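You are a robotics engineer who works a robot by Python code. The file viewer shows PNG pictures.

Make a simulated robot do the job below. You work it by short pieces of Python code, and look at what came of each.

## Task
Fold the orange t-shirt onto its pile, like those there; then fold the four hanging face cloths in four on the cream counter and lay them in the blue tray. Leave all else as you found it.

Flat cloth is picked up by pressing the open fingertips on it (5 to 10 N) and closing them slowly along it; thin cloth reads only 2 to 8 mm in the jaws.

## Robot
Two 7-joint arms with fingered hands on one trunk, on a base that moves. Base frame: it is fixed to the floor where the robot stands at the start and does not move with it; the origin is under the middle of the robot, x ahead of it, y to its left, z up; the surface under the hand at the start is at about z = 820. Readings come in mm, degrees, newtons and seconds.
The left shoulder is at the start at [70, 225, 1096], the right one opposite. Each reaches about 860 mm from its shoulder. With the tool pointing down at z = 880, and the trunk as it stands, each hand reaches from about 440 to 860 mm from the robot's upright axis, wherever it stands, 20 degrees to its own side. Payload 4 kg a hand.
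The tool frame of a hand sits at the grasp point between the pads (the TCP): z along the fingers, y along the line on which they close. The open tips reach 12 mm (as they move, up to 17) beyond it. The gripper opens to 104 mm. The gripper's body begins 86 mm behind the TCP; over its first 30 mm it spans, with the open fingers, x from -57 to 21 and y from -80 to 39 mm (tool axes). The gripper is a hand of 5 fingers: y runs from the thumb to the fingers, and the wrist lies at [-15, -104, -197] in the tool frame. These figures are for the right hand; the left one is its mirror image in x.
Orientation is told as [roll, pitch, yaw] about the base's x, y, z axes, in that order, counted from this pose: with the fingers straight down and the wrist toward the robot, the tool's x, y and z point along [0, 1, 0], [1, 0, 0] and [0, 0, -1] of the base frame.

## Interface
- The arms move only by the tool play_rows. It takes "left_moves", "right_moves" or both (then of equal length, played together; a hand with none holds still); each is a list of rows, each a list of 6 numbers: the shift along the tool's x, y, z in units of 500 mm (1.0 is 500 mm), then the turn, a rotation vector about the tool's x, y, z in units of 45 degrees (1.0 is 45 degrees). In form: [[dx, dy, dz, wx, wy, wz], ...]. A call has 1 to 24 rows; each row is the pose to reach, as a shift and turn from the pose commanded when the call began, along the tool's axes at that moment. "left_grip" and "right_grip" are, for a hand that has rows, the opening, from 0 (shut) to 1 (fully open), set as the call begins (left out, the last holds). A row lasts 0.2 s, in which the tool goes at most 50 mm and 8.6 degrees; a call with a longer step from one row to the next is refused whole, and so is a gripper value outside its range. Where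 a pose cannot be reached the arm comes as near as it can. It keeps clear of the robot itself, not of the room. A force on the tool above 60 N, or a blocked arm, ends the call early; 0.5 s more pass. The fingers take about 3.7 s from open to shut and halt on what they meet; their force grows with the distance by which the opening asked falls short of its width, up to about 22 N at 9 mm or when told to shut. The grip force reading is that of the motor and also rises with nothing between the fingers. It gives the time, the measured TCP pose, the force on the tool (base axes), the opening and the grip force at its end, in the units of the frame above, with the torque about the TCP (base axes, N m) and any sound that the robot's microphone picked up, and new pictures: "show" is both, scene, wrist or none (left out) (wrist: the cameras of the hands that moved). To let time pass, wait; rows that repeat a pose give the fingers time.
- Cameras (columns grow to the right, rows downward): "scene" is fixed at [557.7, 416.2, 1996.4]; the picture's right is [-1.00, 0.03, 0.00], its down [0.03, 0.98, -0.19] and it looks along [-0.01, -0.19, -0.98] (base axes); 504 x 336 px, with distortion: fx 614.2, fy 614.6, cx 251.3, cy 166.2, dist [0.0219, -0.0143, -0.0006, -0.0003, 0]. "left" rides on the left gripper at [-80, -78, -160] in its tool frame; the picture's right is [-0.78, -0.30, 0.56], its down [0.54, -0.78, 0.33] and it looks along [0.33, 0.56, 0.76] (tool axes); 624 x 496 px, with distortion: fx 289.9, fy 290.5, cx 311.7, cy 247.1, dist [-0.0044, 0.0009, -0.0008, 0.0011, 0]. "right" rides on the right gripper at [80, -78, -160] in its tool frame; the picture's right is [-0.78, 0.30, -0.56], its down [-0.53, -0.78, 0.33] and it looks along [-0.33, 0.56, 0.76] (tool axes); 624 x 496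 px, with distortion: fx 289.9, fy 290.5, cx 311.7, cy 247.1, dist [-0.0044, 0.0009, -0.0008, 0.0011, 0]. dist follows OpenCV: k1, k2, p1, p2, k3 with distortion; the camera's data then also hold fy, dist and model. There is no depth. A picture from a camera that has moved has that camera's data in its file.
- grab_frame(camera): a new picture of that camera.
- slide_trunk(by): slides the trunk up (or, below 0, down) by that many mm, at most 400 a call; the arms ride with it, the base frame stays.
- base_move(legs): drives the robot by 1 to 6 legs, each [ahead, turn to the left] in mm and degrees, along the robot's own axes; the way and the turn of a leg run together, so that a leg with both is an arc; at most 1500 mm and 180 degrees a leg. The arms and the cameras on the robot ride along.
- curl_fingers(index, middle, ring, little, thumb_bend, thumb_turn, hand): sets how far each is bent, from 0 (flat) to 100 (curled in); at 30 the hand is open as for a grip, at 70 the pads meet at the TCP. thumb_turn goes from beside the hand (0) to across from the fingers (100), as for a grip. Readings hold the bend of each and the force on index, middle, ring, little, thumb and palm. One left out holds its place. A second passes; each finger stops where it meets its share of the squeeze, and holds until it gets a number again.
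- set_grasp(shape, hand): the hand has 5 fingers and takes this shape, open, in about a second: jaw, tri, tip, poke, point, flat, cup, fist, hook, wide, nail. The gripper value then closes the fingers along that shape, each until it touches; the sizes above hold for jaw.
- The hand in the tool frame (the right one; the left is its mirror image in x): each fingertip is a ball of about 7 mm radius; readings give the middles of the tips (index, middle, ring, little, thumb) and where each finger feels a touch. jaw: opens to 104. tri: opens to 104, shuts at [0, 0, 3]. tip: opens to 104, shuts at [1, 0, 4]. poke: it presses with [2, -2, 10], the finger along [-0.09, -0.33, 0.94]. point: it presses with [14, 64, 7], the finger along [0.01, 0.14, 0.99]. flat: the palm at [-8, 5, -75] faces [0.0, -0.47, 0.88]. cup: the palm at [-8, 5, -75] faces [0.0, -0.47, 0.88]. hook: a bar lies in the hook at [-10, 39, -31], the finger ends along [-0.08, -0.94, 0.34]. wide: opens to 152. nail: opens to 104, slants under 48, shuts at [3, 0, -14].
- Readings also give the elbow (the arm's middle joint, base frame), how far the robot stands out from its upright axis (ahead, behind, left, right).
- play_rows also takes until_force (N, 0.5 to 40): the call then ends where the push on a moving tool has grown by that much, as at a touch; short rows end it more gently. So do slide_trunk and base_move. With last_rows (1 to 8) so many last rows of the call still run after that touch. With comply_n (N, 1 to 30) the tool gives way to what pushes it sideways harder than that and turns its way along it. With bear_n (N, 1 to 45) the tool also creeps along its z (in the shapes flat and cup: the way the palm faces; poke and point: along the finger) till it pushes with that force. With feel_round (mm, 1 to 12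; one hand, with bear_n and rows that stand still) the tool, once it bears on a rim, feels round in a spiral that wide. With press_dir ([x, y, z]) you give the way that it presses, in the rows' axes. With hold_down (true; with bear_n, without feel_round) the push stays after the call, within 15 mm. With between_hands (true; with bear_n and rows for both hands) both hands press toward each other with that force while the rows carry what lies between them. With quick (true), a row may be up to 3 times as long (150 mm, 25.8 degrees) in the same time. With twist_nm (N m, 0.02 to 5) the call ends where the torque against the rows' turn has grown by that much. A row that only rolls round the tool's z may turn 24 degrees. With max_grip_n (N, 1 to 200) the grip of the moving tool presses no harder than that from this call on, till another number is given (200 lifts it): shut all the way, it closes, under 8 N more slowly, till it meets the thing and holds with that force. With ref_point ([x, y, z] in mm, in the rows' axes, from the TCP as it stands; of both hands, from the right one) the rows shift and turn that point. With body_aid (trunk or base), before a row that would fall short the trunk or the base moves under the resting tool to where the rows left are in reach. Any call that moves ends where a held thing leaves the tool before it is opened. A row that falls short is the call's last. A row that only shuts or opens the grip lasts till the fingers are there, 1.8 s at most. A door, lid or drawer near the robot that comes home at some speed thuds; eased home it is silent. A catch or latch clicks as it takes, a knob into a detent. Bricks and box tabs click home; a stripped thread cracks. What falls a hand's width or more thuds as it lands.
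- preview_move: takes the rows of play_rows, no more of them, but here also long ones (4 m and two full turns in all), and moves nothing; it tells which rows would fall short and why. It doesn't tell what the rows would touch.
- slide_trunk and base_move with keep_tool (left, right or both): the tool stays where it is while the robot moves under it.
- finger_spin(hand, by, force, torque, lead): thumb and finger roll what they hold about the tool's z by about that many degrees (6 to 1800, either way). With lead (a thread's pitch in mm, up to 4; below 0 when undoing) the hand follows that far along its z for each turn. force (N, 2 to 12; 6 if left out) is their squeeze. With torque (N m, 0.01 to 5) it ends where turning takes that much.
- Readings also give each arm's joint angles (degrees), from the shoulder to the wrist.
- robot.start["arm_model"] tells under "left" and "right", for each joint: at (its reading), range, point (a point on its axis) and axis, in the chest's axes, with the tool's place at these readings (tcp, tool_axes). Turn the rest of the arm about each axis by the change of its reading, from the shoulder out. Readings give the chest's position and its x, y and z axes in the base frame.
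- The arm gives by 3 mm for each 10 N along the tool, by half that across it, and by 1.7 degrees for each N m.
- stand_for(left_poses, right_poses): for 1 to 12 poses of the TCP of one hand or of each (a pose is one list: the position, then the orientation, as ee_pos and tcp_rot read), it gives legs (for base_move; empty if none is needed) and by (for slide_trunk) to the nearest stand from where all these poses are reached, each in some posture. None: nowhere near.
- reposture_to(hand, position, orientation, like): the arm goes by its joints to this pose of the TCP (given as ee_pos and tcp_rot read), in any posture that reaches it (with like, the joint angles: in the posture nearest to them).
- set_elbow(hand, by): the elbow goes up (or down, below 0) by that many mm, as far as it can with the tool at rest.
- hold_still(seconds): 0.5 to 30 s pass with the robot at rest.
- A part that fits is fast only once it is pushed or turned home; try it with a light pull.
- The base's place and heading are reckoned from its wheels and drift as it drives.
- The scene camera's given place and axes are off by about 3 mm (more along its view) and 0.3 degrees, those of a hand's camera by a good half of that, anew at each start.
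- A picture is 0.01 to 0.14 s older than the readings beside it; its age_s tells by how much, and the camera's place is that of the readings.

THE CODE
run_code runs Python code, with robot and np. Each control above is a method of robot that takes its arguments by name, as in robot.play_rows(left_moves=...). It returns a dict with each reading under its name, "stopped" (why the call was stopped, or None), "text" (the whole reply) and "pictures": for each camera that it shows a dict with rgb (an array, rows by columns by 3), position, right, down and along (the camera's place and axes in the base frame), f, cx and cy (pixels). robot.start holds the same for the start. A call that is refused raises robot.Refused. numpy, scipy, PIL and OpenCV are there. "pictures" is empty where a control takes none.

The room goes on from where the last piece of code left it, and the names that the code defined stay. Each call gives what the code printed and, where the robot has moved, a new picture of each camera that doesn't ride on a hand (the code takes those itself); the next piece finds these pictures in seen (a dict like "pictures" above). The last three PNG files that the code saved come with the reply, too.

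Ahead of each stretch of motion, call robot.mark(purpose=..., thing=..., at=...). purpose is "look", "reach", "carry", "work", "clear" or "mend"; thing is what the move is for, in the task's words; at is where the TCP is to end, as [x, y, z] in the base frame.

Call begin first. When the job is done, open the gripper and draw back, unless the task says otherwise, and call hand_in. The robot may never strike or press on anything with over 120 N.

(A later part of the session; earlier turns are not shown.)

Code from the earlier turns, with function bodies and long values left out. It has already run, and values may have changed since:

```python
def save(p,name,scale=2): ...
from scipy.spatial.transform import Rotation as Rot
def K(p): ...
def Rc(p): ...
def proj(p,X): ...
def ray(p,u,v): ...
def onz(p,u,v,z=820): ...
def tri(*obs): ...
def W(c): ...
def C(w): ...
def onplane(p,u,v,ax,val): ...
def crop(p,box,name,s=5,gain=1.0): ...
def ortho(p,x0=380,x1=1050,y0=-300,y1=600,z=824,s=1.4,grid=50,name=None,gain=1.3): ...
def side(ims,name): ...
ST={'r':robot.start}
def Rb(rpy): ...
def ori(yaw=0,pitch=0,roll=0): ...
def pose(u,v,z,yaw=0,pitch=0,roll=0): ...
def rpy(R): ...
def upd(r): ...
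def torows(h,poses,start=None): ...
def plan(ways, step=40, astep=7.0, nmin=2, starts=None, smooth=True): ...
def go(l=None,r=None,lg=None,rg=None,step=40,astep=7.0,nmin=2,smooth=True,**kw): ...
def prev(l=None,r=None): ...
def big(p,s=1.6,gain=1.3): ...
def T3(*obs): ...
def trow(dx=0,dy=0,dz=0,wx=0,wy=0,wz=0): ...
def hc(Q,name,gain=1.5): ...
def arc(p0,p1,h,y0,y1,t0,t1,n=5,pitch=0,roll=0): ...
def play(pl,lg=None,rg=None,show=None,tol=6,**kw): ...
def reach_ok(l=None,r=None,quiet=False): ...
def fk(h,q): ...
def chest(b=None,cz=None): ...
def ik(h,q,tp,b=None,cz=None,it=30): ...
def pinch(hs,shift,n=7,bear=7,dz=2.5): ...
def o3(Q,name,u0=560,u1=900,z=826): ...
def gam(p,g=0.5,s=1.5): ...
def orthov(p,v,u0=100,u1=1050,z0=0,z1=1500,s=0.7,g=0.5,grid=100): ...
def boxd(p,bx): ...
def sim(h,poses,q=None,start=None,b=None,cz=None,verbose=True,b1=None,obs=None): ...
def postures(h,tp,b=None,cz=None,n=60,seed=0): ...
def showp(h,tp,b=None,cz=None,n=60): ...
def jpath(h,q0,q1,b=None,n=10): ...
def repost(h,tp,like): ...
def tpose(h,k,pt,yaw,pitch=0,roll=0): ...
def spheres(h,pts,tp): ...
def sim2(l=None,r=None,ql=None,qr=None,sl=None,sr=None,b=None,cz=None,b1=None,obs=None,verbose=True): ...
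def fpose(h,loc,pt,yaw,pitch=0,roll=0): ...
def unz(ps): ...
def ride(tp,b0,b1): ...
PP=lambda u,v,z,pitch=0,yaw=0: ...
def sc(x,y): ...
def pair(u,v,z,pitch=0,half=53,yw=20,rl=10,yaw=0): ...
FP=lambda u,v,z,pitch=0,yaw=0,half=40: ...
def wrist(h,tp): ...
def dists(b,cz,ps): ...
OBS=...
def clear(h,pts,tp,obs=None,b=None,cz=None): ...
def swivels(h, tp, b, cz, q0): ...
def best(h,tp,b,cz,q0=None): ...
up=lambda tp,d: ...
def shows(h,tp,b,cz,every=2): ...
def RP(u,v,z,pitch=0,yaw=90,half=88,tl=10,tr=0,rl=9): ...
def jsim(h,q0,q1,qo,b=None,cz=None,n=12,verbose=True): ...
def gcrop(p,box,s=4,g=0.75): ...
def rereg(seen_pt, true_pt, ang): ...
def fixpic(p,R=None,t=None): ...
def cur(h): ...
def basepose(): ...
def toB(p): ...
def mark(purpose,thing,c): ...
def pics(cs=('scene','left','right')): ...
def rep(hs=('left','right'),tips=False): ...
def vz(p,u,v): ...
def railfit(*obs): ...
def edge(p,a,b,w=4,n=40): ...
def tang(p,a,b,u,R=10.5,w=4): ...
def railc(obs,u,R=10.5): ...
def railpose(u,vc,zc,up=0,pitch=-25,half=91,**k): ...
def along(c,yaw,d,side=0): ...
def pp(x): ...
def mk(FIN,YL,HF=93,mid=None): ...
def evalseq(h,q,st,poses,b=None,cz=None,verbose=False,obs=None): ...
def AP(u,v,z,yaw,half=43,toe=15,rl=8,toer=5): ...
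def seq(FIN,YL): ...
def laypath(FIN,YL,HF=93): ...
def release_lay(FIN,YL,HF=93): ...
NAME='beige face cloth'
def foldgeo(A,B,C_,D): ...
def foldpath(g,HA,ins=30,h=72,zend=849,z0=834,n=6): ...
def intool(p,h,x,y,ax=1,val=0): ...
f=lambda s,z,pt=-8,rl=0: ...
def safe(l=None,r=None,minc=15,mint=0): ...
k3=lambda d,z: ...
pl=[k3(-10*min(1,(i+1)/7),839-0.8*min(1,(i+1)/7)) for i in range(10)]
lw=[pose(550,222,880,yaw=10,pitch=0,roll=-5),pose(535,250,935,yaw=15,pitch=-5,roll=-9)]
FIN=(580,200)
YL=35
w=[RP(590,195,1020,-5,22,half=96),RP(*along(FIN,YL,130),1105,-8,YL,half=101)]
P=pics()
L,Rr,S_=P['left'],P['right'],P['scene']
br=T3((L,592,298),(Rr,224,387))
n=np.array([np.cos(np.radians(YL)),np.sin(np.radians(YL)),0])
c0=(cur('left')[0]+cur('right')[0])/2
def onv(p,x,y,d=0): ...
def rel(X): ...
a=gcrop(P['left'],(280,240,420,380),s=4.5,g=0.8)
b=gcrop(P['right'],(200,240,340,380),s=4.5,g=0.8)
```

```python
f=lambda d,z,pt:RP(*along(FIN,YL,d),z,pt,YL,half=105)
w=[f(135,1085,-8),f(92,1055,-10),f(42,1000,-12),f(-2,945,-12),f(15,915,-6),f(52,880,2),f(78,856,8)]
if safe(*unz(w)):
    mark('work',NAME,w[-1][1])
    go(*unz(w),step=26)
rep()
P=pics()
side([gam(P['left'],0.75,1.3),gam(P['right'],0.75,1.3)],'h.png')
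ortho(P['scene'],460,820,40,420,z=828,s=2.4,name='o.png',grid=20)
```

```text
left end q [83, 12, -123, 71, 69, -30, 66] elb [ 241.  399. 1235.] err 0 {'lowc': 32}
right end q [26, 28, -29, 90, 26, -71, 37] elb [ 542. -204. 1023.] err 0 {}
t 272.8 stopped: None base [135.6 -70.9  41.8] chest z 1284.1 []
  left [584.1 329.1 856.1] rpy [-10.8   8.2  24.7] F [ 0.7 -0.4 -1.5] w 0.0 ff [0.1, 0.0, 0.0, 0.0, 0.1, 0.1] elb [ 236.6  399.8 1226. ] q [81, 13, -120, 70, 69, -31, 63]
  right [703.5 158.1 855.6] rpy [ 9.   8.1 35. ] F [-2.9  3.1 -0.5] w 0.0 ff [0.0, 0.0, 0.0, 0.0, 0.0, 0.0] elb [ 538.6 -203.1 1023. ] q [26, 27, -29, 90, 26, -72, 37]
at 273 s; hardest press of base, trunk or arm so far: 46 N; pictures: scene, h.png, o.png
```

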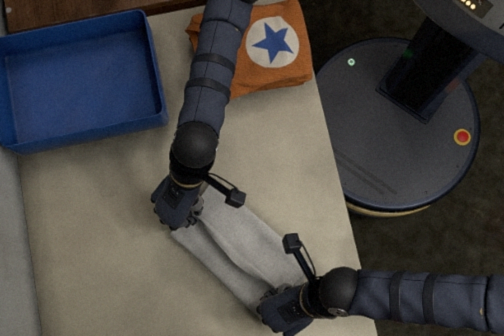

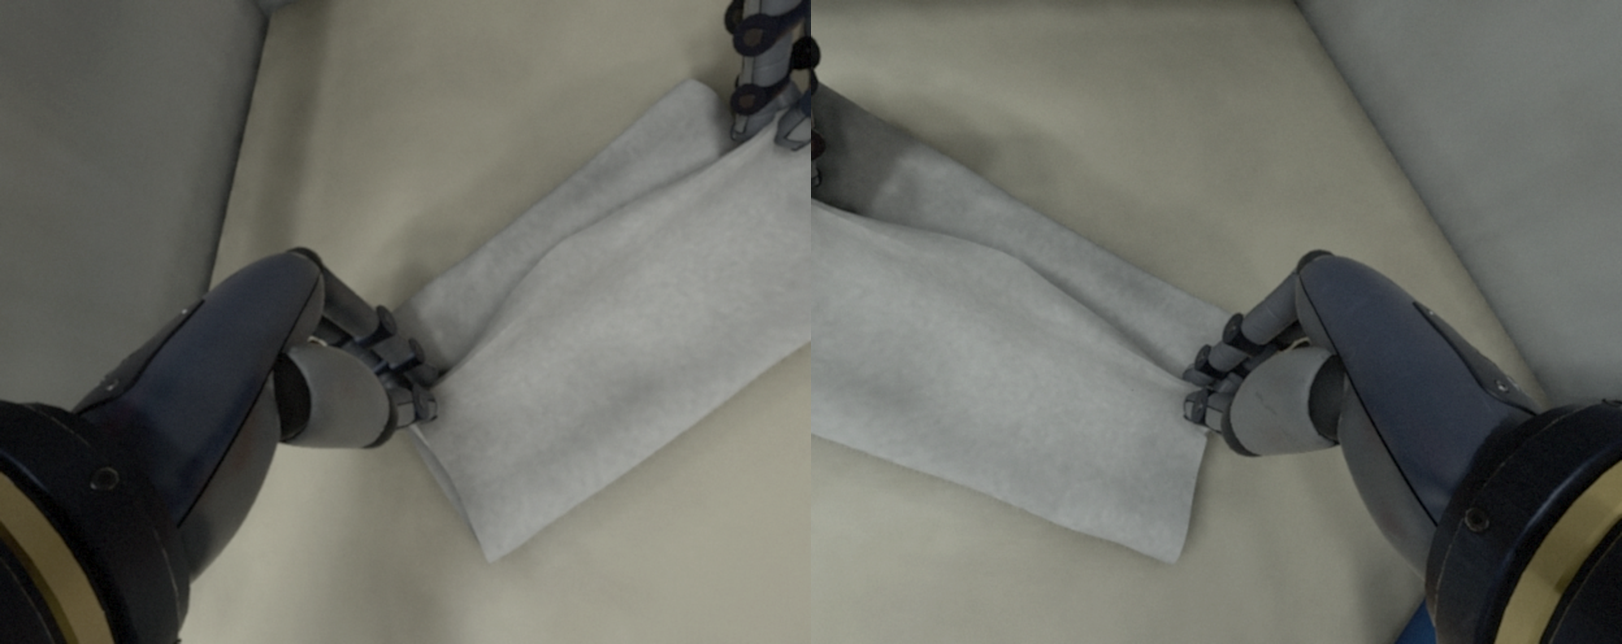

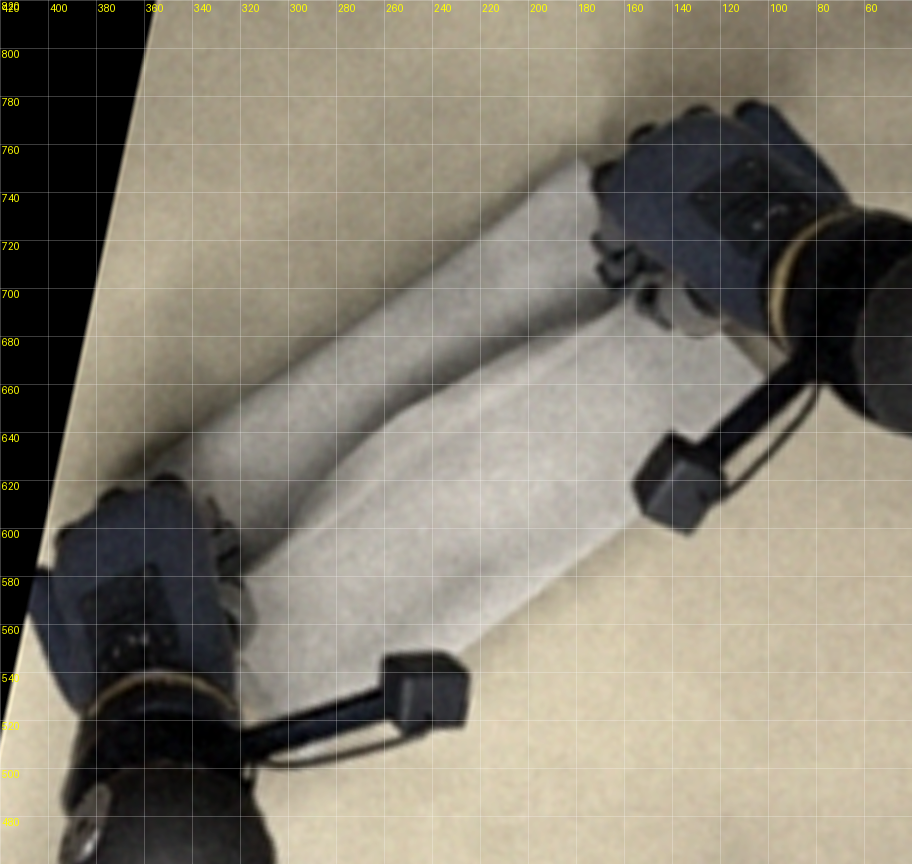

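```python
L,Rr,S_=P['left'],P['right'],P['scene']
def rel(X,F=None,Y=None):
    F=FIN if F is None else F;a=np.radians(YL if Y is None else Y);x=X[0]-F[0];y=X[1]-F[1];return np.round([x*np.cos(a)+y*np.sin(a),-x*np.sin(a)+y*np.cos(a),X[2]],1)
for z in (835,845,855): print(z,rel(onplane(L,431,187,2,z)),rel(onplane(Rr,153,194,2,z)))
print('far',rel(onplane(L,535,61,2,823)),rel(onplane(L,306,238,2,823)),rel(onplane(Rr,315,238,2,823)),rel(onplane(Rr,10,67,2,823)))
print('fold',rel(onplane(L,377,433,2,828)),rel(onplane(Rr,281,433,2,828)))
a=gcrop(P['left'],(280,140,480,360),s=3.6,g=0.8);b=gcrop(P['right'],(130,140,330,360),s=3.6,g=0.8);side([a,b],'c.png')
```

```text
835 [102.   -7.9 835. ] [100.2  16.7 835. ]
845 [ 97.7  -4.3 845. ] [ 96.4  13.4 845. ]
855 [ 93.5  -0.8 855. ] [ 92.5  10.  855. ]
far [ 138.8 -135.3  823. ] [139.1  89.7 823. ] [ 138.8 -101.8  823. ] [137.2 141.6 823. ]
fold [ -5.5 121.4 828. ] [  -1.8 -130.7  828. ]
at 273 s; hardest press of base, trunk or arm so far: 46 N; pictures: c.png
```

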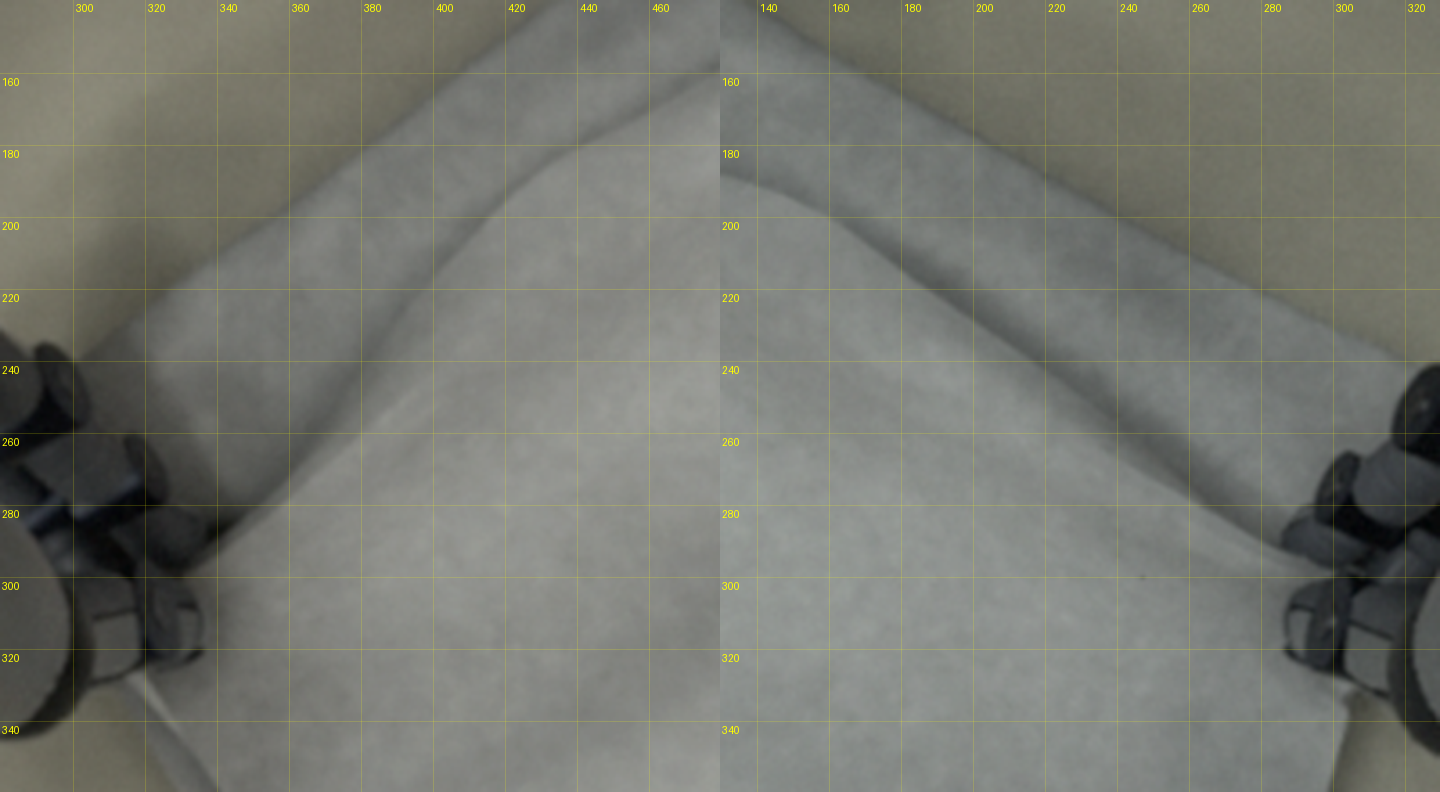

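```python
f=lambda d,z,pt:RP(*along(FIN,YL,d,-3),z,pt,YL,half=105,rl=6)
w=[f(105,853,18),f(119,846,25)]
w2=[f(124,850,25)];w3=[f(150,853,25),f(152,890,15)]
if safe(*unz(w+w2+w3)):
    mark('work',NAME,w[-1][1])
    go(*unz(w),step=14)
    P0=pics()
    mark('clear',NAME,w3[-1][1])
    go(*unz(w2),lg=0.26,rg=0.26,nmin=5)
    go(*unz(w3),step=20)
rep()
P=pics()
side([gam(P0['left'],0.75,1.3),gam(P0['right'],0.75,1.3)],'h0.png')
side([gam(P['left'],0.75,1.3),gam(P['right'],0.75,1.3)],'h.png')
ortho(P['scene'],460,820,40,420,z=828,s=2.4,name='o.png',grid=20)
```

```text
left end q [78, -1, -110, 35, 99, -46, 23] elb [ 293.  340. 1210.] err 17 {'lowc': -2, 'torso': 14}
right end q [44, 21, -32, 67, 31, -77, 28] elb [ 581. -121. 1072.] err 0 {}
t 272.8 stopped: None base [135.6 -70.9  41.8] chest z 1284.1 []
  left [584.1 329.1 856.1] rpy [-10.8   8.2  24.7] F [ 0.7 -0.4 -1.5] w 0.0 ff [0.1, 0.0, 0.0, 0.0, 0.1, 0.1] elb [ 236.6  399.8 1226. ] q [81, 13, -120, 70, 69, -31, 63]
  right [703.5 158.1 855.6] rpy [ 9.   8.1 35. ] F [-2.9  3.1 -0.5] w 0.0 ff [0.0, 0.0, 0.0, 0.0, 0.0, 0.0] elb [ 538.6 -203.1 1023. ] q [26, 27, -29, 90, 26, -72, 37]
Traceback (most recent call last):
  File "code141", line 13, in <module>
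    side([gam(P0['left'],0.75,1.3),gam(P0['right'],0.75,1.3)],'h0.png')
              ^^
NameError: name 'P0' is not defined
at 273 s; hardest press of base, trunk or arm so far: 46 N; pictures: none, as the robot has not moved
```

```python
f=lambda d,z,pl,pr:(RP(*along(FIN,YL,d,-3),z,pl,YL,half=105,rl=2)[0],RP(*along(FIN,YL,d,-3),z,pr,YL,half=105,rl=6)[1])
w=[f(105,853,8,16),f(119,846,8,22)]
w2=[f(124,849,7,22)];w3=[f(146,851,3,22),f(146,892,-4,12)]
if safe(*unz(w+w2+w3)):
    mark('work',NAME,w[-1][1])
    go(*unz(w),step=14)
    P0=pics()
    side([gam(P0['left'],0.75,1.3),gam(P0['right'],0.75,1.3)],'h0.png')
    mark('clear',NAME,w3[-1][1])
    go(*unz(w2),lg=0.26,rg=0.26,nmin=5)
    go(*unz(w3),step=20)
    rep()
    P=pics()
    side([gam(P['left'],0.75,1.3),gam(P['right'],0.75,1.3)],'h.png')
    ortho(P['scene'],460,820,40,420,z=828,s=2.4,name='o.png',grid=20)
```

```text
left end q [85, 7, -123, 64, 53, -33, 75] elb [ 265.  380. 1243.] err 0 {'lowc': 33}
right end q [41, 23, -31, 72, 30, -76, 30] elb [ 577. -135. 1063.] err 0 {}
t 277.0 stopped: None base [135.7 -71.   41.8] chest z 1282.7 []
  left [641.2 366.2 891.8] rpy [-1.4 -3.9 25. ] F [ 1.9 -0.5 -1.4] w 27.9 ff [0.1, 0.0, 0.0, 0.0, 0.1, 0.1] elb [ 253.7  384.6 1222. ] q [81, 9, -114, 64, 50, -36, 69]
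  right [761.7 195.7 892.2] rpy [ 5.8 11.9 35. ] F [ 1.4  0.9 -1.8] w 26.5 ff [0.0, 0.0, 0.0, 0.0, 0.0, 0.0] elb [ 574.9 -133.4 1061. ] q [41, 22, -31, 72, 29, -76, 29]
at 277 s; hardest press of base, trunk or arm so far: 46 N; pictures: scene, h0.png, h.png, o.png
```

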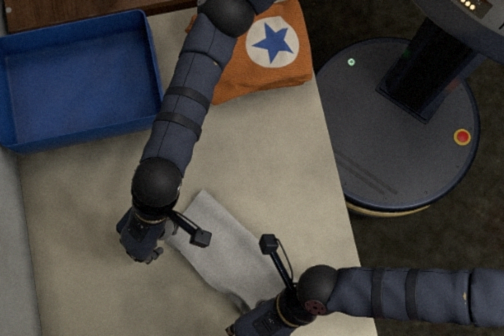

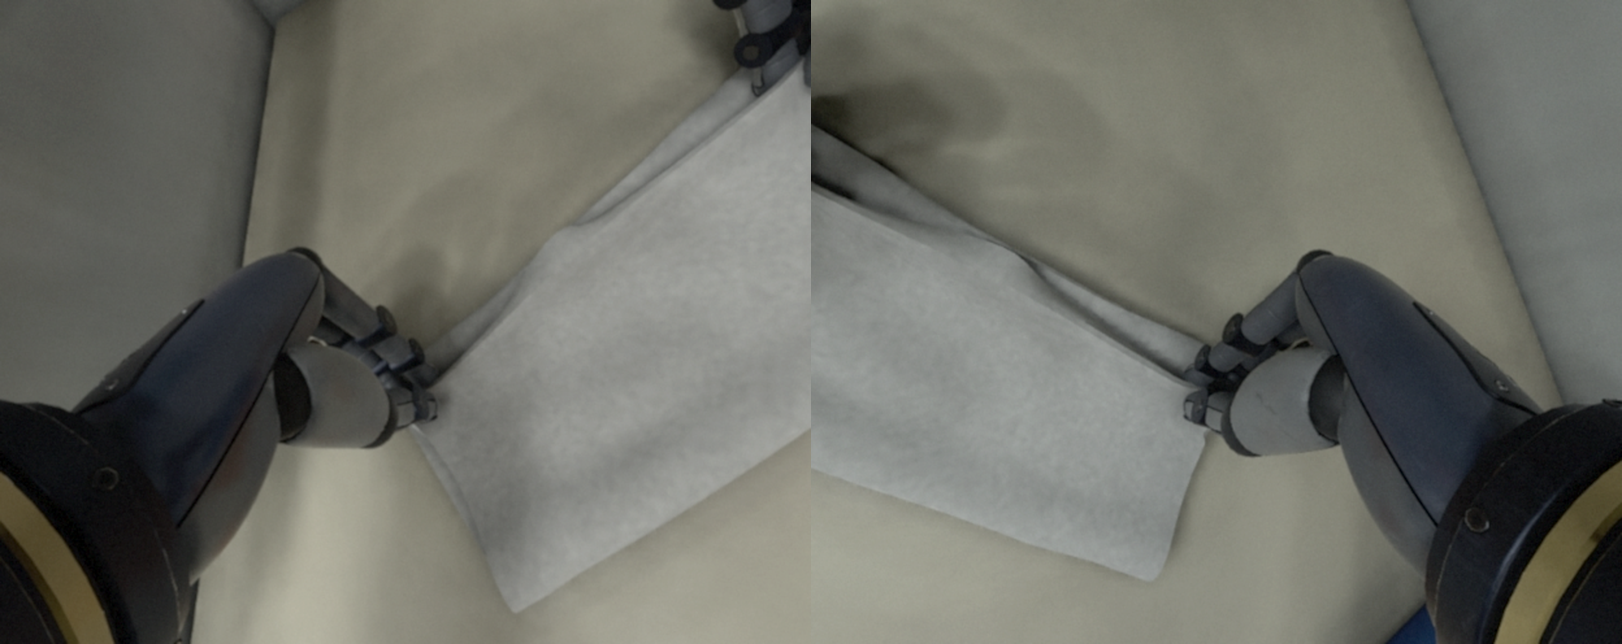

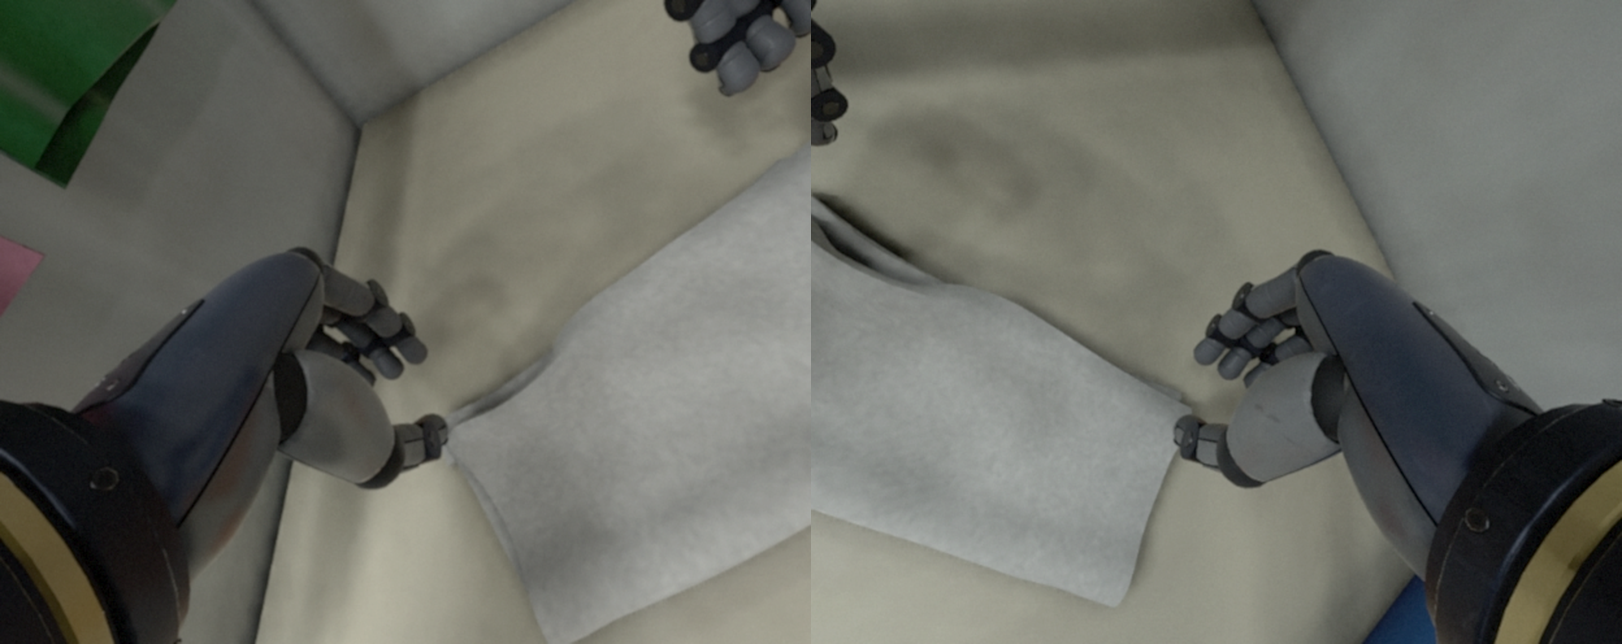

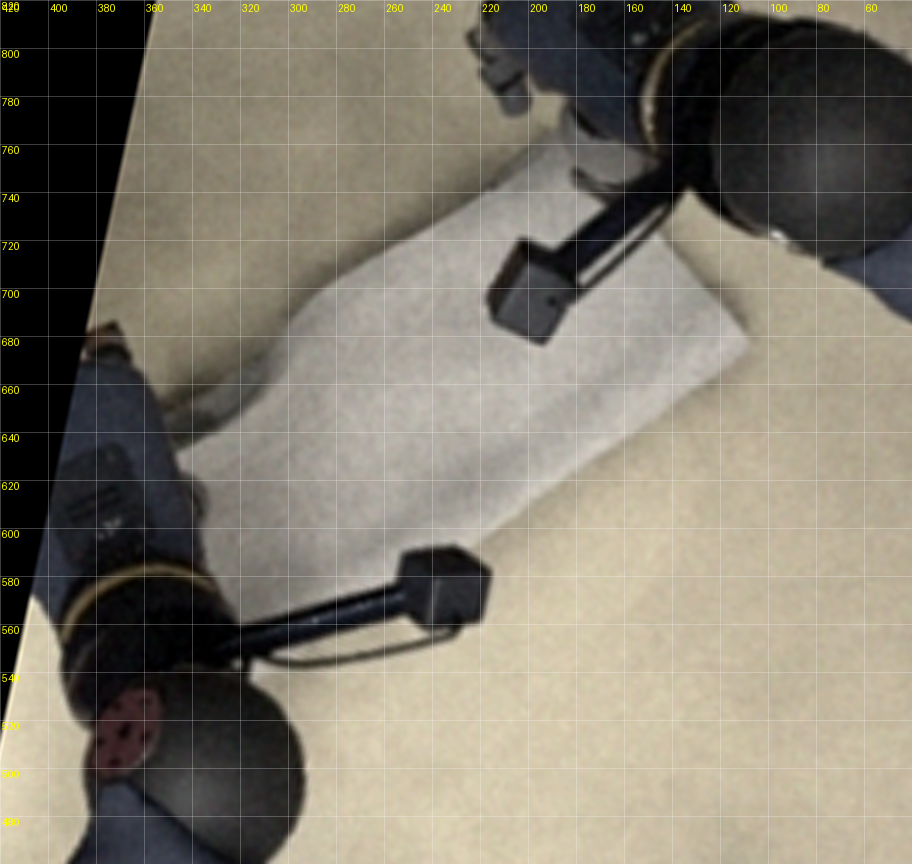

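```python
a=gcrop(P['left'],(310,220,480,400),s=4.2,g=0.8);b=gcrop(P['right'],(0,130,170,260),s=4.6,g=0.7);side([a,b],'c.png')
a=ortho(P['left'],520,800,80,420,z=830,s=2.2,gain=1.2,grid=20);b=ortho(P['right'],520,800,80,420,z=830,s=2.2,gain=1.4,grid=20)
side([a,b],'o2.png')
```

```text
at 277 s; hardest press of base, trunk or arm so far: 46 N; pictures: c.png, o2.png
```

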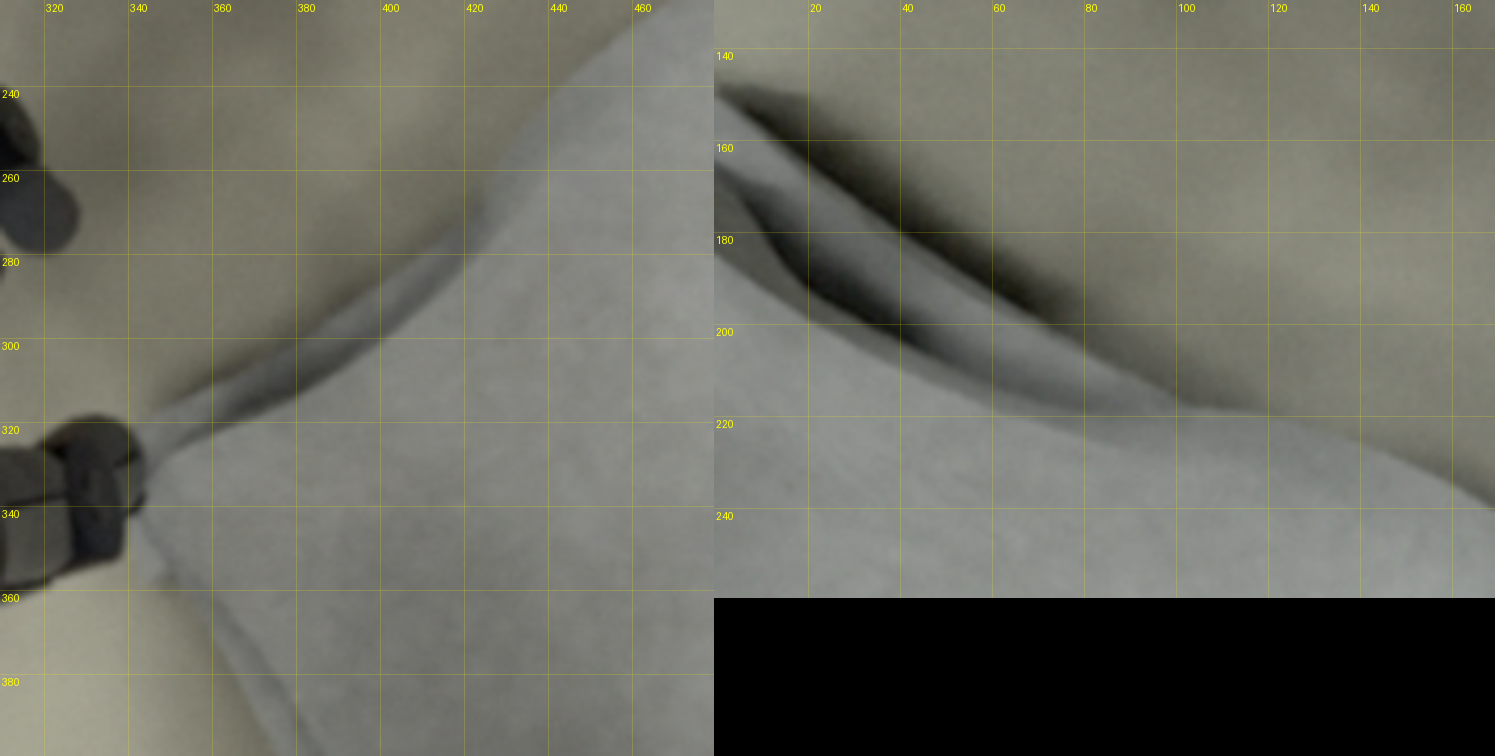

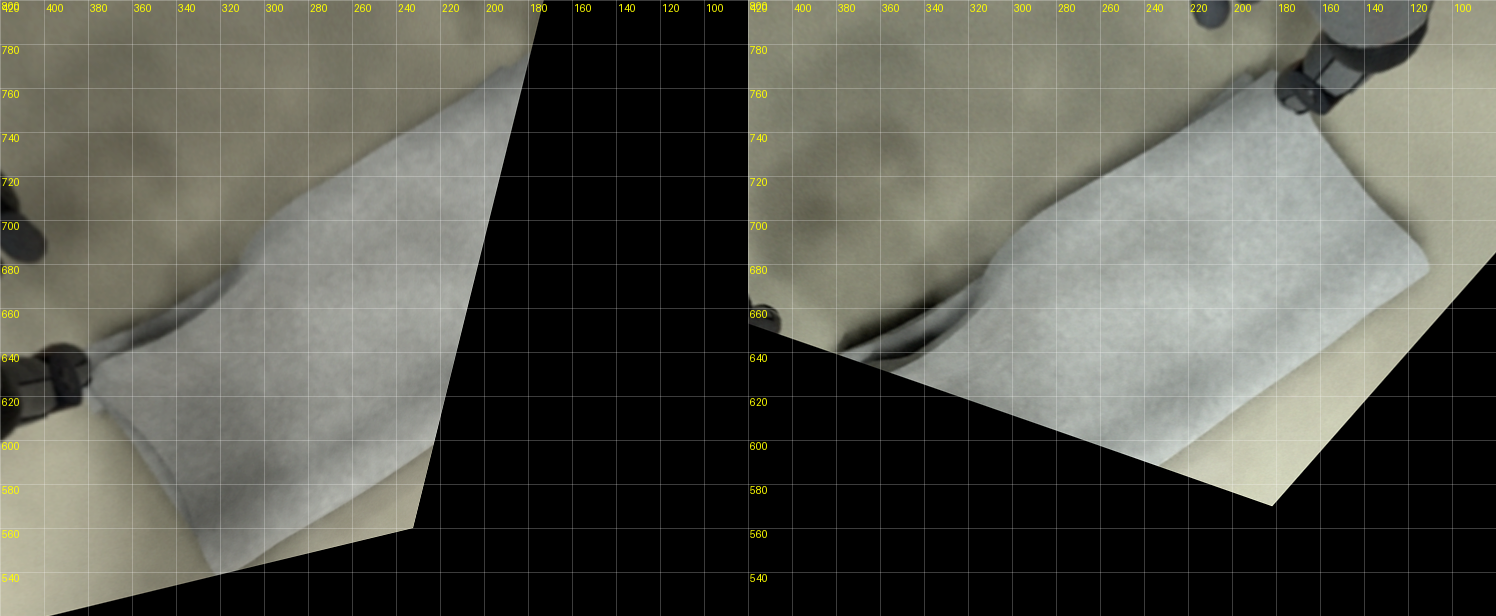

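```python
def AP2(m,yaw,s,z,al,ar,toe=8,rl=8,toer=4,pl=0,pr=0):
    # m: corner on the folded (near) edge; al, ar: distance of the hands from the folded edge; s: sideways (left +)
    Rz=Rot.from_euler('z',yaw,degrees=True).as_matrix();Ry=lambda a:Rot.from_euler('y',a,degrees=True).as_matrix()
    return (np.array([*along(m,yaw,al,s),z]),Rz@Ry(-rl)@ori(-90+toe,pl,0)),(np.array([*along(m,yaw,ar,s),z]),Rz@Ry(rl*0.5)@ori(90-toer,pr,0))
def fold2(B,A,y0,y1,al,ar,s0,ins,h=74,z0=835,zend=852,n=6):
    p0=np.array(along(B,y0,0,s0));p1=np.array(along(A,y1,0,-ins));out=[]
    for t in np.linspace(0,1,n+1)[1:]:
        s=(1-np.cos(np.pi*t))/2
        out.append(AP2(p0*(1-s)+p1*s,y0*(1-s)+y1*s,0,z0+(zend-z0)*s+h*np.sin(np.pi*t),al,ar))
    return out
B_=(677,112);A_=(539,320);y0=36;y1=35;al,ar=13,94
hov=AP2(B_,y0,15,872,al,ar);dnp=AP2(B_,y0,15,838,al,ar);fp=fold2(B_,A_,y0,y1,al,ar,27,30)
lw=[pose(640,240,895,yaw=-10,pitch=-2,roll=2),hov[0]];rw=[pose(765,185,890,yaw=78,pitch=6,roll=5),hov[1]]
l,r=unz([dnp]+fp)
sim2(lw+l,rw+r)
print(reach_ok(lw+l,rw+r))
```

```text
gap 61
    l [640. 240. 895.] err 0 q [86, 3, -121, 71, 68, -24, 37] elb [ 282.  363. 1247.] {}
    r [765. 185. 890.] err 0 q [43, 27, -32, 66, 56, -69, -23] elb [ 594. -152. 1077.] {}
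gap 20
    l [679. 132. 872.] err 0 q [73, -11, -108, 49, 104, -32, -40] elb [ 319.  286. 1183.] {'torso': 14}
    r [744. 179. 872.] err 0 q [51, 22, -34, 44, 76, -82, -78] elb [ 602. -108. 1102.] {}
gap 23
    l [679. 132. 838.] err 0 q [68, -13, -106, 41, 105, -31, -47] elb [ 318.  267. 1158.] {'torso': 7}
    r [744. 179. 838.] err 0 q [52, 19, -34, 35, 75, -79, -84] elb [ 596.  -94. 1101.] {}
gap 23
    l [665. 152. 873.] err 0 q [74, -6, -108, 54, 104, -31, -39] elb [ 307.  310. 1187.] {'torso': 13}
    r [730. 200. 873.] err 0 q [52, 20, -34, 44, 75, -81, -76] elb [ 597.  -98. 1101.] {}
gap 23
    l [645. 182. 903.] err 0 q [79, 1, -108, 63, 103, -31, -36] elb [ 289.  347. 1212.] {'torso': 27}
    r [711. 229. 903.] err 0 q [53, 18, -35, 49, 74, -82, -69] elb [ 596.  -86. 1105.] {}
gap 23
    l [619. 222. 918.] err 0 q [81, 8, -107, 70, 104, -33, -39] elb [ 259.  381. 1224.] {}
    r [685. 269. 918.] err 0 q [55, 14, -37, 48, 72, -80, -64] elb [ 588.  -60. 1111.] {}
gap 23
    l [593. 263. 912.] err 0 q [80, 15, -106, 73, 106, -34, -45] elb [ 229.  405. 1219.] {'lowc': 33}
    r [659. 309. 912.] err 0 q [57, 8, -38, 43, 70, -77, -63] elb [ 573.  -28. 1118.] {}
gap 23
    l [574. 292. 888.] err 0 q [76, 19, -105, 72, 108, -34, -52] elb [ 208.  415. 1202.] {'lowc': 17}
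    r [640. 339. 888.] err 0 q [59, 2, -39, 31, 69, -72, -67] elb [ 553.    5. 1128.] {'torso': 31}
gap 23
    l [567. 303. 852.] err 0 q [71, 19, -103, 67, 110, -34, -59] elb [ 204.  409. 1177.] {'lowc': 14}
    r [633. 349. 852.] err 1 q [65, -7, -37, 7, 71, -65, -81] elb [ 530.   48. 1162.] {'torso': 21}
right hand would fall short: row 9 (row 9: the arm is stretched; short by 7.0 mm and 0.0 degrees; the last pose is in reach with the trunk moved by -50.0 mm; with body_aid the robot looks for a place from which the rows are in reach)
False
at 277 s; hardest press of base, trunk or arm so far: 46 N; pictures: scene
```

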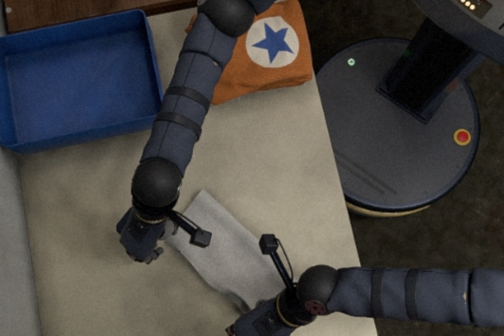

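```python
def fold2(B,A,y0,y1,al,ar,s0,ins,h=74,z0=835,zend=852,n=6,pl0=0,pl1=0):
    p0=np.array(along(B,y0,0,s0));p1=np.array(along(A,y1,0,-ins));out=[]
    for t in np.linspace(0,1,n+1)[1:]:
        s=(1-np.cos(np.pi*t))/2
        out.append(AP2(p0*(1-s)+p1*s,y0*(1-s)+y1*s,0,z0+(zend-z0)*s+h*np.sin(np.pi*t),al,ar,pl=pl0+(pl1-pl0)*s))
    return out
fp=fold2(B_,A_,y0,y1,al,ar,27,30,pl1=10);l,r=unz([dnp]+fp)
for cz in (1225,):
    q1,e,_=ik('left',ST['r']['left_joint angles'],cur('left'),None,cz);q2,e,_=ik('right',ST['r']['right_joint angles'],cur('right'),None,cz)
    evalseq('left',q1,cur('left'),lw+l,cz=cz,verbose=True);evalseq('right',q2,cur('right'),rw+r,cz=cz,verbose=True)
    rp=railpose(538,458,1161,pitch=-35)
    OB=dict(OBS);OB.pop('lowc')
    for h,i in (('left',0),('right',1)):
        o=sorted(swivels(h,rp[i],basepose(),cz,[118,27,-124,114,48,-99,132] if i==0 else [80,13,-70,57,99,-36,-22]),key=lambda x:x[1][3][2])
        for q,pts,m,cl in o[::2]: print(h,np.round(q).astype(int).tolist(),np.round(pts[3]),round(m),{k:v for k,v in cl.items() if v<40})
```

```text
l [640. 240. 895.] (0, 29, 34, 'lowc') [90, 6, -116, 77, 72, -30, 34] [ 271.  377. 1218.]
   l [679. 132. 872.] (0, 15, 22, 'torso') [79, -8, -105, 57, 101, -35, -32] [ 318.  307. 1160.]
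   l [679. 132. 838.] (0, 14, 18, 'torso') [75, -9, -106, 53, 101, -33, -35] [ 317.  296. 1137.]
   l [665. 152. 873.] (0, 16, 22, 'torso') [81, -4, -106, 61, 100, -35, -31] [ 306.  327. 1166.]
   l [645. 182. 903.] (0, 21, 32, 'torso') [85, 1, -106, 68, 101, -38, -29] [ 290.  354. 1192.]
   l [619. 222. 918.] (0, 27, 41, 'torso') [88, 8, -106, 74, 102, -41, -30] [ 266.  381. 1208.]
   l [593. 263. 912.] (0, 32, 40, 'lowc') [88, 13, -107, 76, 102, -42, -33] [ 243.  402. 1210.]
   l [574. 292. 888.] (0, 37, 28, 'lowc') [87, 16, -108, 76, 102, -42, -36] [ 228.  412. 1200.]
   l [567. 303. 852.] (0, 38, 26, 'lowc') [83, 16, -109, 74, 101, -40, -39] [ 226.  411. 1180.]
   r [765. 185. 890.] (0, 32, 65, 'torso') [46, 28, -29, 71, 56, -77, -19] [ 604. -152. 1033.]
   r [744. 179. 872.] (0, 28, 68, 'torso') [53, 25, -32, 53, 75, -87, -71] [ 611. -119. 1053.]
   r [744. 179. 838.] (0, 29, 65, 'torso') [51, 23, -32, 48, 75, -84, -75] [ 605. -114. 1046.]
   r [730. 200. 873.] (0, 29, 64, 'torso') [53, 22, -32, 53, 74, -86, -68] [ 607. -108. 1052.]
   r [711. 229. 903.] (0, 28, 61, 'torso') [55, 20, -33, 56, 73, -87, -62] [ 606.  -91. 1060.]
   r [685. 269. 918.] (0, 28, 54, 'torso') [58, 15, -35, 55, 71, -86, -58] [ 598.  -62. 1067.]
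   r [659. 309. 912.] (0, 30, 45, 'torso') [59, 10, -37, 50, 69, -83, -57] [ 583.  -32. 1072.]
   r [640. 339. 888.] (0, 28, 36, 'torso') [60, 5, -38, 43, 68, -78, -59] [ 567.   -7. 1075.]
   r [633. 349. 852.] (0, 24, 30, 'torso') [60, 1, -38, 34, 68, -74, -64] [ 553.   10. 1075.]
left [104, 34, -98, 117, 33, -113, 106] [ 135.  452. 1290.] 2 {}
left [118, 30, -114, 117, 44, -105, 117] [ 135.  431. 1356.] 10 {}
left [126, 27, -122, 117, 49, -99, 122] [ 138.  410. 1393.] 16 {}
left [139, 15, -139, 117, 60, -84, 133] [ 153.  347. 1459.] 8 {}
right [63, -9, -7, 64, 47, -68, -29] [ 523.   48. 1093.] 14 {'torso': 18}
right [64, -3, -17, 64, 55, -62, -24] [ 548.   29. 1097.] 20 {'torso': 28}
right [66, 2, -27, 64, 63, -57, -20] [ 571.   11. 1108.] 25 {'torso': 37}
right [73, 12, -48, 64, 80, -45, -15] [ 609.  -20. 1145.] 35 {}
right [83, 17, -69, 64, 97, -33, -15] [ 630.  -40. 1194.] 40 {}
right [88, 19, -79, 64, 107, -28, -17] [ 634.  -45. 1218.] 42 {}
right [97, 19, -95, 64, 130, -21, -27] [ 633.  -48. 1260.] 34 {}
right [103, 18, -107, 64, 154, -17, -42] [ 627.  -45. 1290.] 10 {}
at 277 s; hardest press of base, trunk or arm so far: 46 N; pictures: none, as the robot has not moved
```

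```python
hv=AP2(B_,y0,15,928,al,ar)
lw=[pose(640,240,920,yaw=-10,pitch=-2,roll=2),hv[0]];rw=[pose(765,185,915,yaw=78,pitch=6,roll=5),hv[1]]
if safe(lw,rw):
    mark('reach',NAME,dnp[1])
    go(lw,rw,lg=0.24,rg=0.24,step=42,astep=7.5)
    if ST['ok']: upd(robot.slide_trunk(by=-58))
rep(tips=True)
P=pics()
side([gam(P['left'],0.75,1.3),gam(P['right'],0.75,1.3)],'h.png')
a=ortho(P['left'],600,800,60,260,z=830,s=3,gain=1.3,grid=20);b=ortho(P['right'],600,800,60,260,z=828,s=3,gain=1.3,grid=20)
side([a,b],'o2.png')
ortho(P['scene'],460,820,40,420,z=828,s=2.4,name='o.png',grid=20)
```

```text
left end q [80, -8, -107, 57, 103, -34, -32] elb [ 319.  306. 1222.] err 0 {'torso': 22}
right end q [53, 25, -33, 52, 76, -87, -71] elb [ 612. -120. 1112.] err 0 {}
t 281.2 stopped: None base [135.7 -71.   41.8] chest z 1226.3 []
  left [678.6 132.5 870.9] rpy [  7.6  -1.2 -45.9] F [-1.1  0.4 -0.1] w 25.5 ff [0.0, 0.1, 0.0, 0.0, 0.0, 0.0] elb [ 311.5  304.9 1140. ] q [75, -7, -98, 56, 93, -39, -32]
    tips [[687.8, 114.9, 866.7], [699.6, 126.5, 868.4], [712.8, 137.2, 874.8], [724.1, 144.8, 889.1], [664.7, 148.5, 867.7]]
  right [744.1 179.3 870.5] rpy [  4.2   0.2 122. ] F [ 0.6  1.5 -1. ] w 24.5 ff [0.1, 0.1, 0.0, 0.0, 0.0, 0.0] elb [ 610.  -118.8 1057. ] q [53, 25, -33, 51, 76, -87, -71]
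    tips [[728.4, 192.5, 866.4], [743.2, 201.0, 865.9], [755.9, 210.3, 868.7], [769.0, 220.5, 879.6], [754.4, 161.4, 867.8]]
at 281 s; hardest press of base, trunk or arm so far: 46 N; pictures: scene, h.png, o2.png, o.png
```

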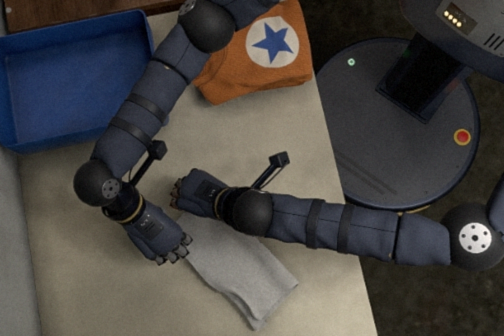

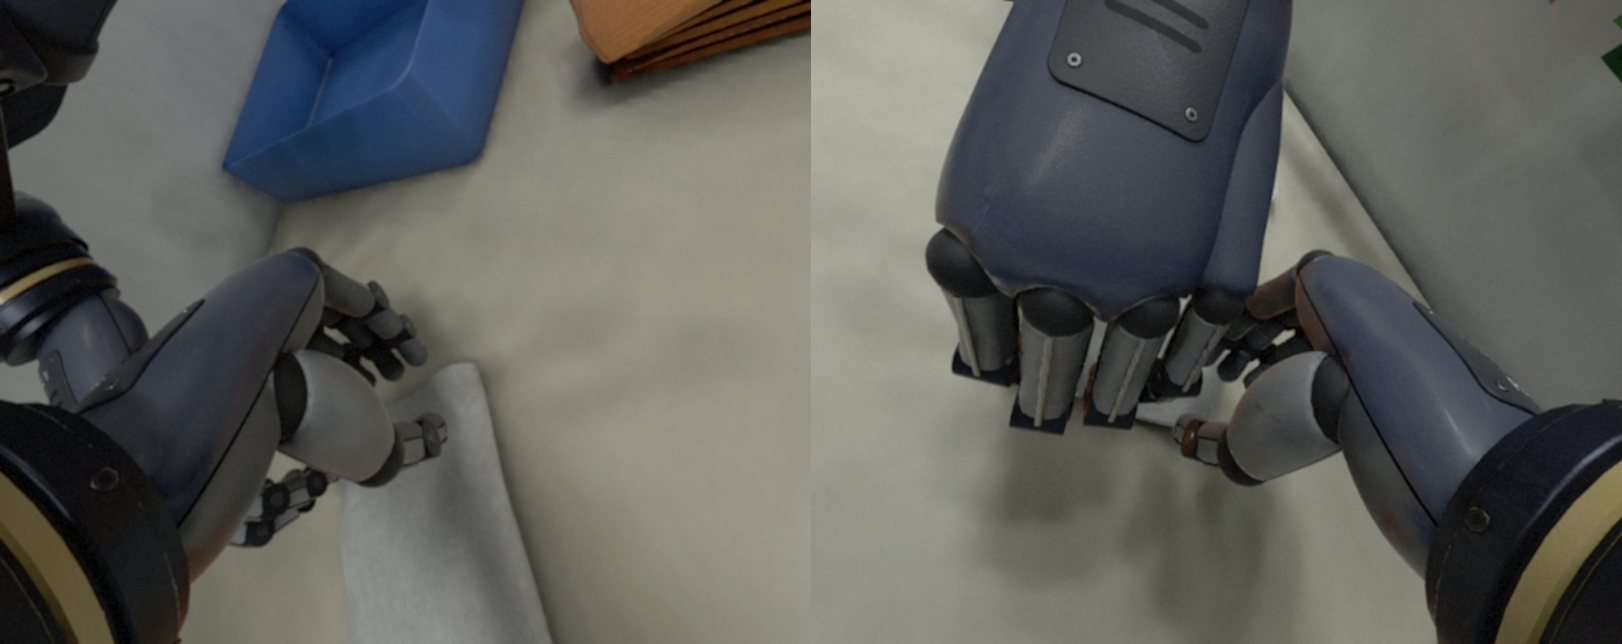

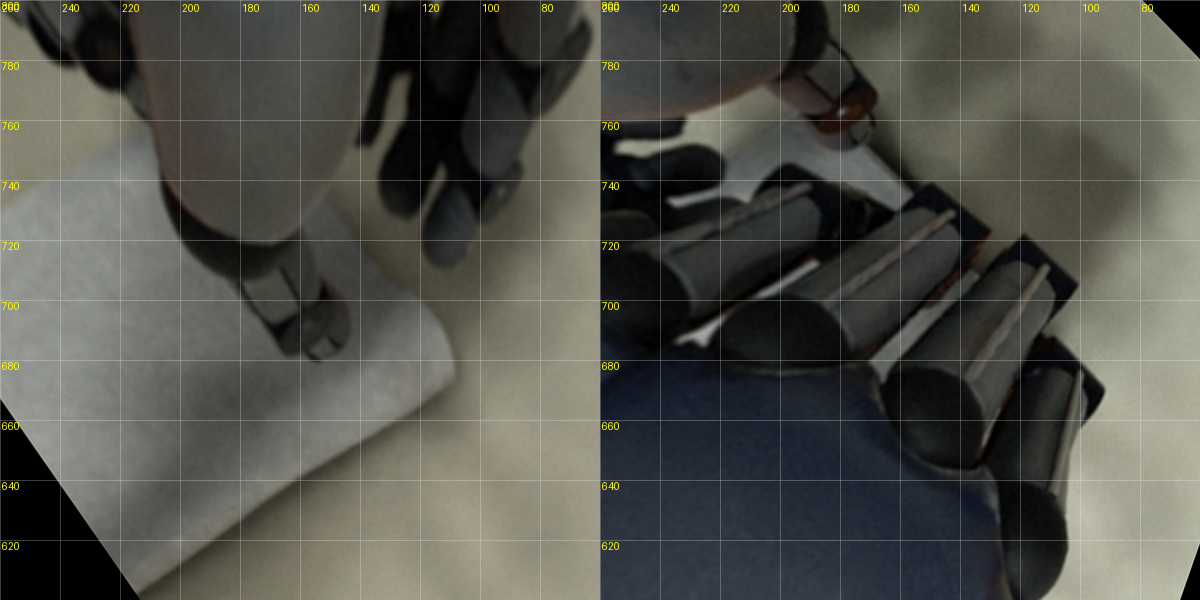

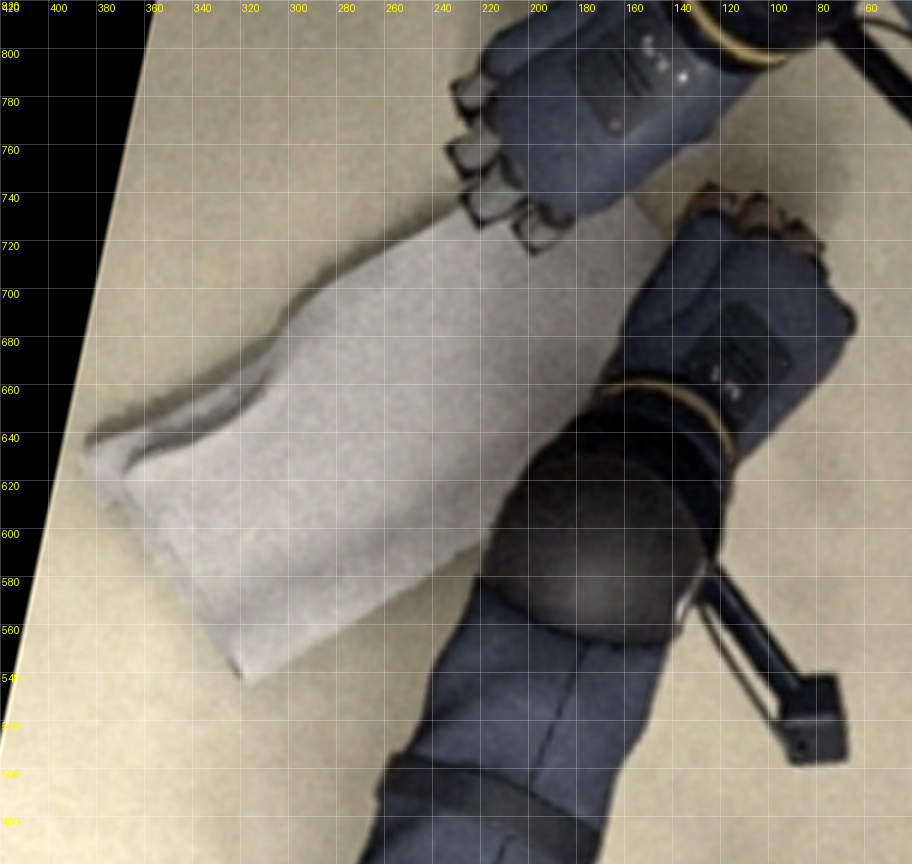

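```python
dnp=(AP2(B_,y0,11,838,al,ar)[0],AP2(B_,y0,16,838,al,ar)[1])
A_=(536,319);fp=fold2(B_,A_,y0,36,al,ar,25,30,pl1=10)
if safe(*unz([dnp]+fp)):
    mark('work',NAME,fp[-1][1])
    go(dnp[0],dnp[1],nmin=3,step=20)
    pinch(('left','right'),{'left':-12,'right':12},n=7,bear=7)
    rep(tips=True)
    go(*unz(fp[:3]),step=26)
rep()
P=pics()
side([gam(P['left'],0.75,1.3),gam(P['right'],0.75,1.3)],'h.png')
ortho(P['left'],480,760,140,420,z=828,s=2.6,gain=1.2,grid=20).save('o2.png')
```

```text
left end q [79, 18, -102, 75, 93, -44, -36] elb [ 216.  414. 1159.] err 0 {'lowc': 27, 'torso': 17}
right end q [61, 1, -40, 33, 69, -74, -65] elb [ 553.   11. 1078.] err 0 {'torso': 30}
pressed {'left': np.float64(6.9), 'right': np.float64(6.6)} {'left': array([681.2, 127.8, 835.9]), 'right': array([743.1, 180.6, 838.6])}
t 286.7 stopped: None base [135.7 -71.   41.8] chest z 1226.3 []
  left [674.3 136.3 835.3] rpy [  8.3  -1.  -46. ] F [-0.6 -1.1  8.2] w 0.0 ff [0.0, 0.0, 0.0, 0.0, 0.1, 0.0] elb [ 304.4  296.2 1109. ] q [69, -8, -95, 53, 88, -39, -35]
    tips [[672.7, 129.4, 831.2], [683.3, 141.0, 832.4], [693.5, 155.0, 838.5], [705.3, 164.3, 853.8], [667.4, 146.0, 832.6]]
  right [736.5 190.2 837.8] rpy [  3.7   0.1 122. ] F [ 1.4 -1.7  6.9] w 0.0 ff [0.0, 0.1, 0.0, 0.0, 0.1, 0.1] elb [ 601.5 -106.6 1049. ] q [52, 22, -34, 47, 75, -83, -75]
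    tips [[727.0, 190.6, 833.5], [742.8, 199.6, 835.4], [759.8, 204.8, 836.1], [772.7, 215.5, 846.5], [741.7, 180.1, 834.0]]
t 288.7 stopped: None base [135.7 -71.   41.8] chest z 1225.7 []
  left [618.4 222.9 912.3] rpy [  7.8   3.9 -45.6] F [ 2.2 -1.2 -1.2] w 0.0 ff [0.1, 0.0, 0.1, 0.1, 0.1, 0.0] elb [ 256.9  380.8 1163. ] q [79, 9, -94, 73, 90, -49, -29]
  right [684.4 269.5 912.6] rpy [  4.4   0.6 121.9] F [ 1.1  0.7 -0.3] w 0.0 ff [0.0, 0.1, 0.0, 0.1, 0.1, 0.1] elb [ 595.7  -60.2 1070. ] q [58, 15, -36, 53, 72, -86, -59]
at 289 s; hardest press of base, trunk or arm so far: 46 N; pictures: scene, h.png, o2.png
```

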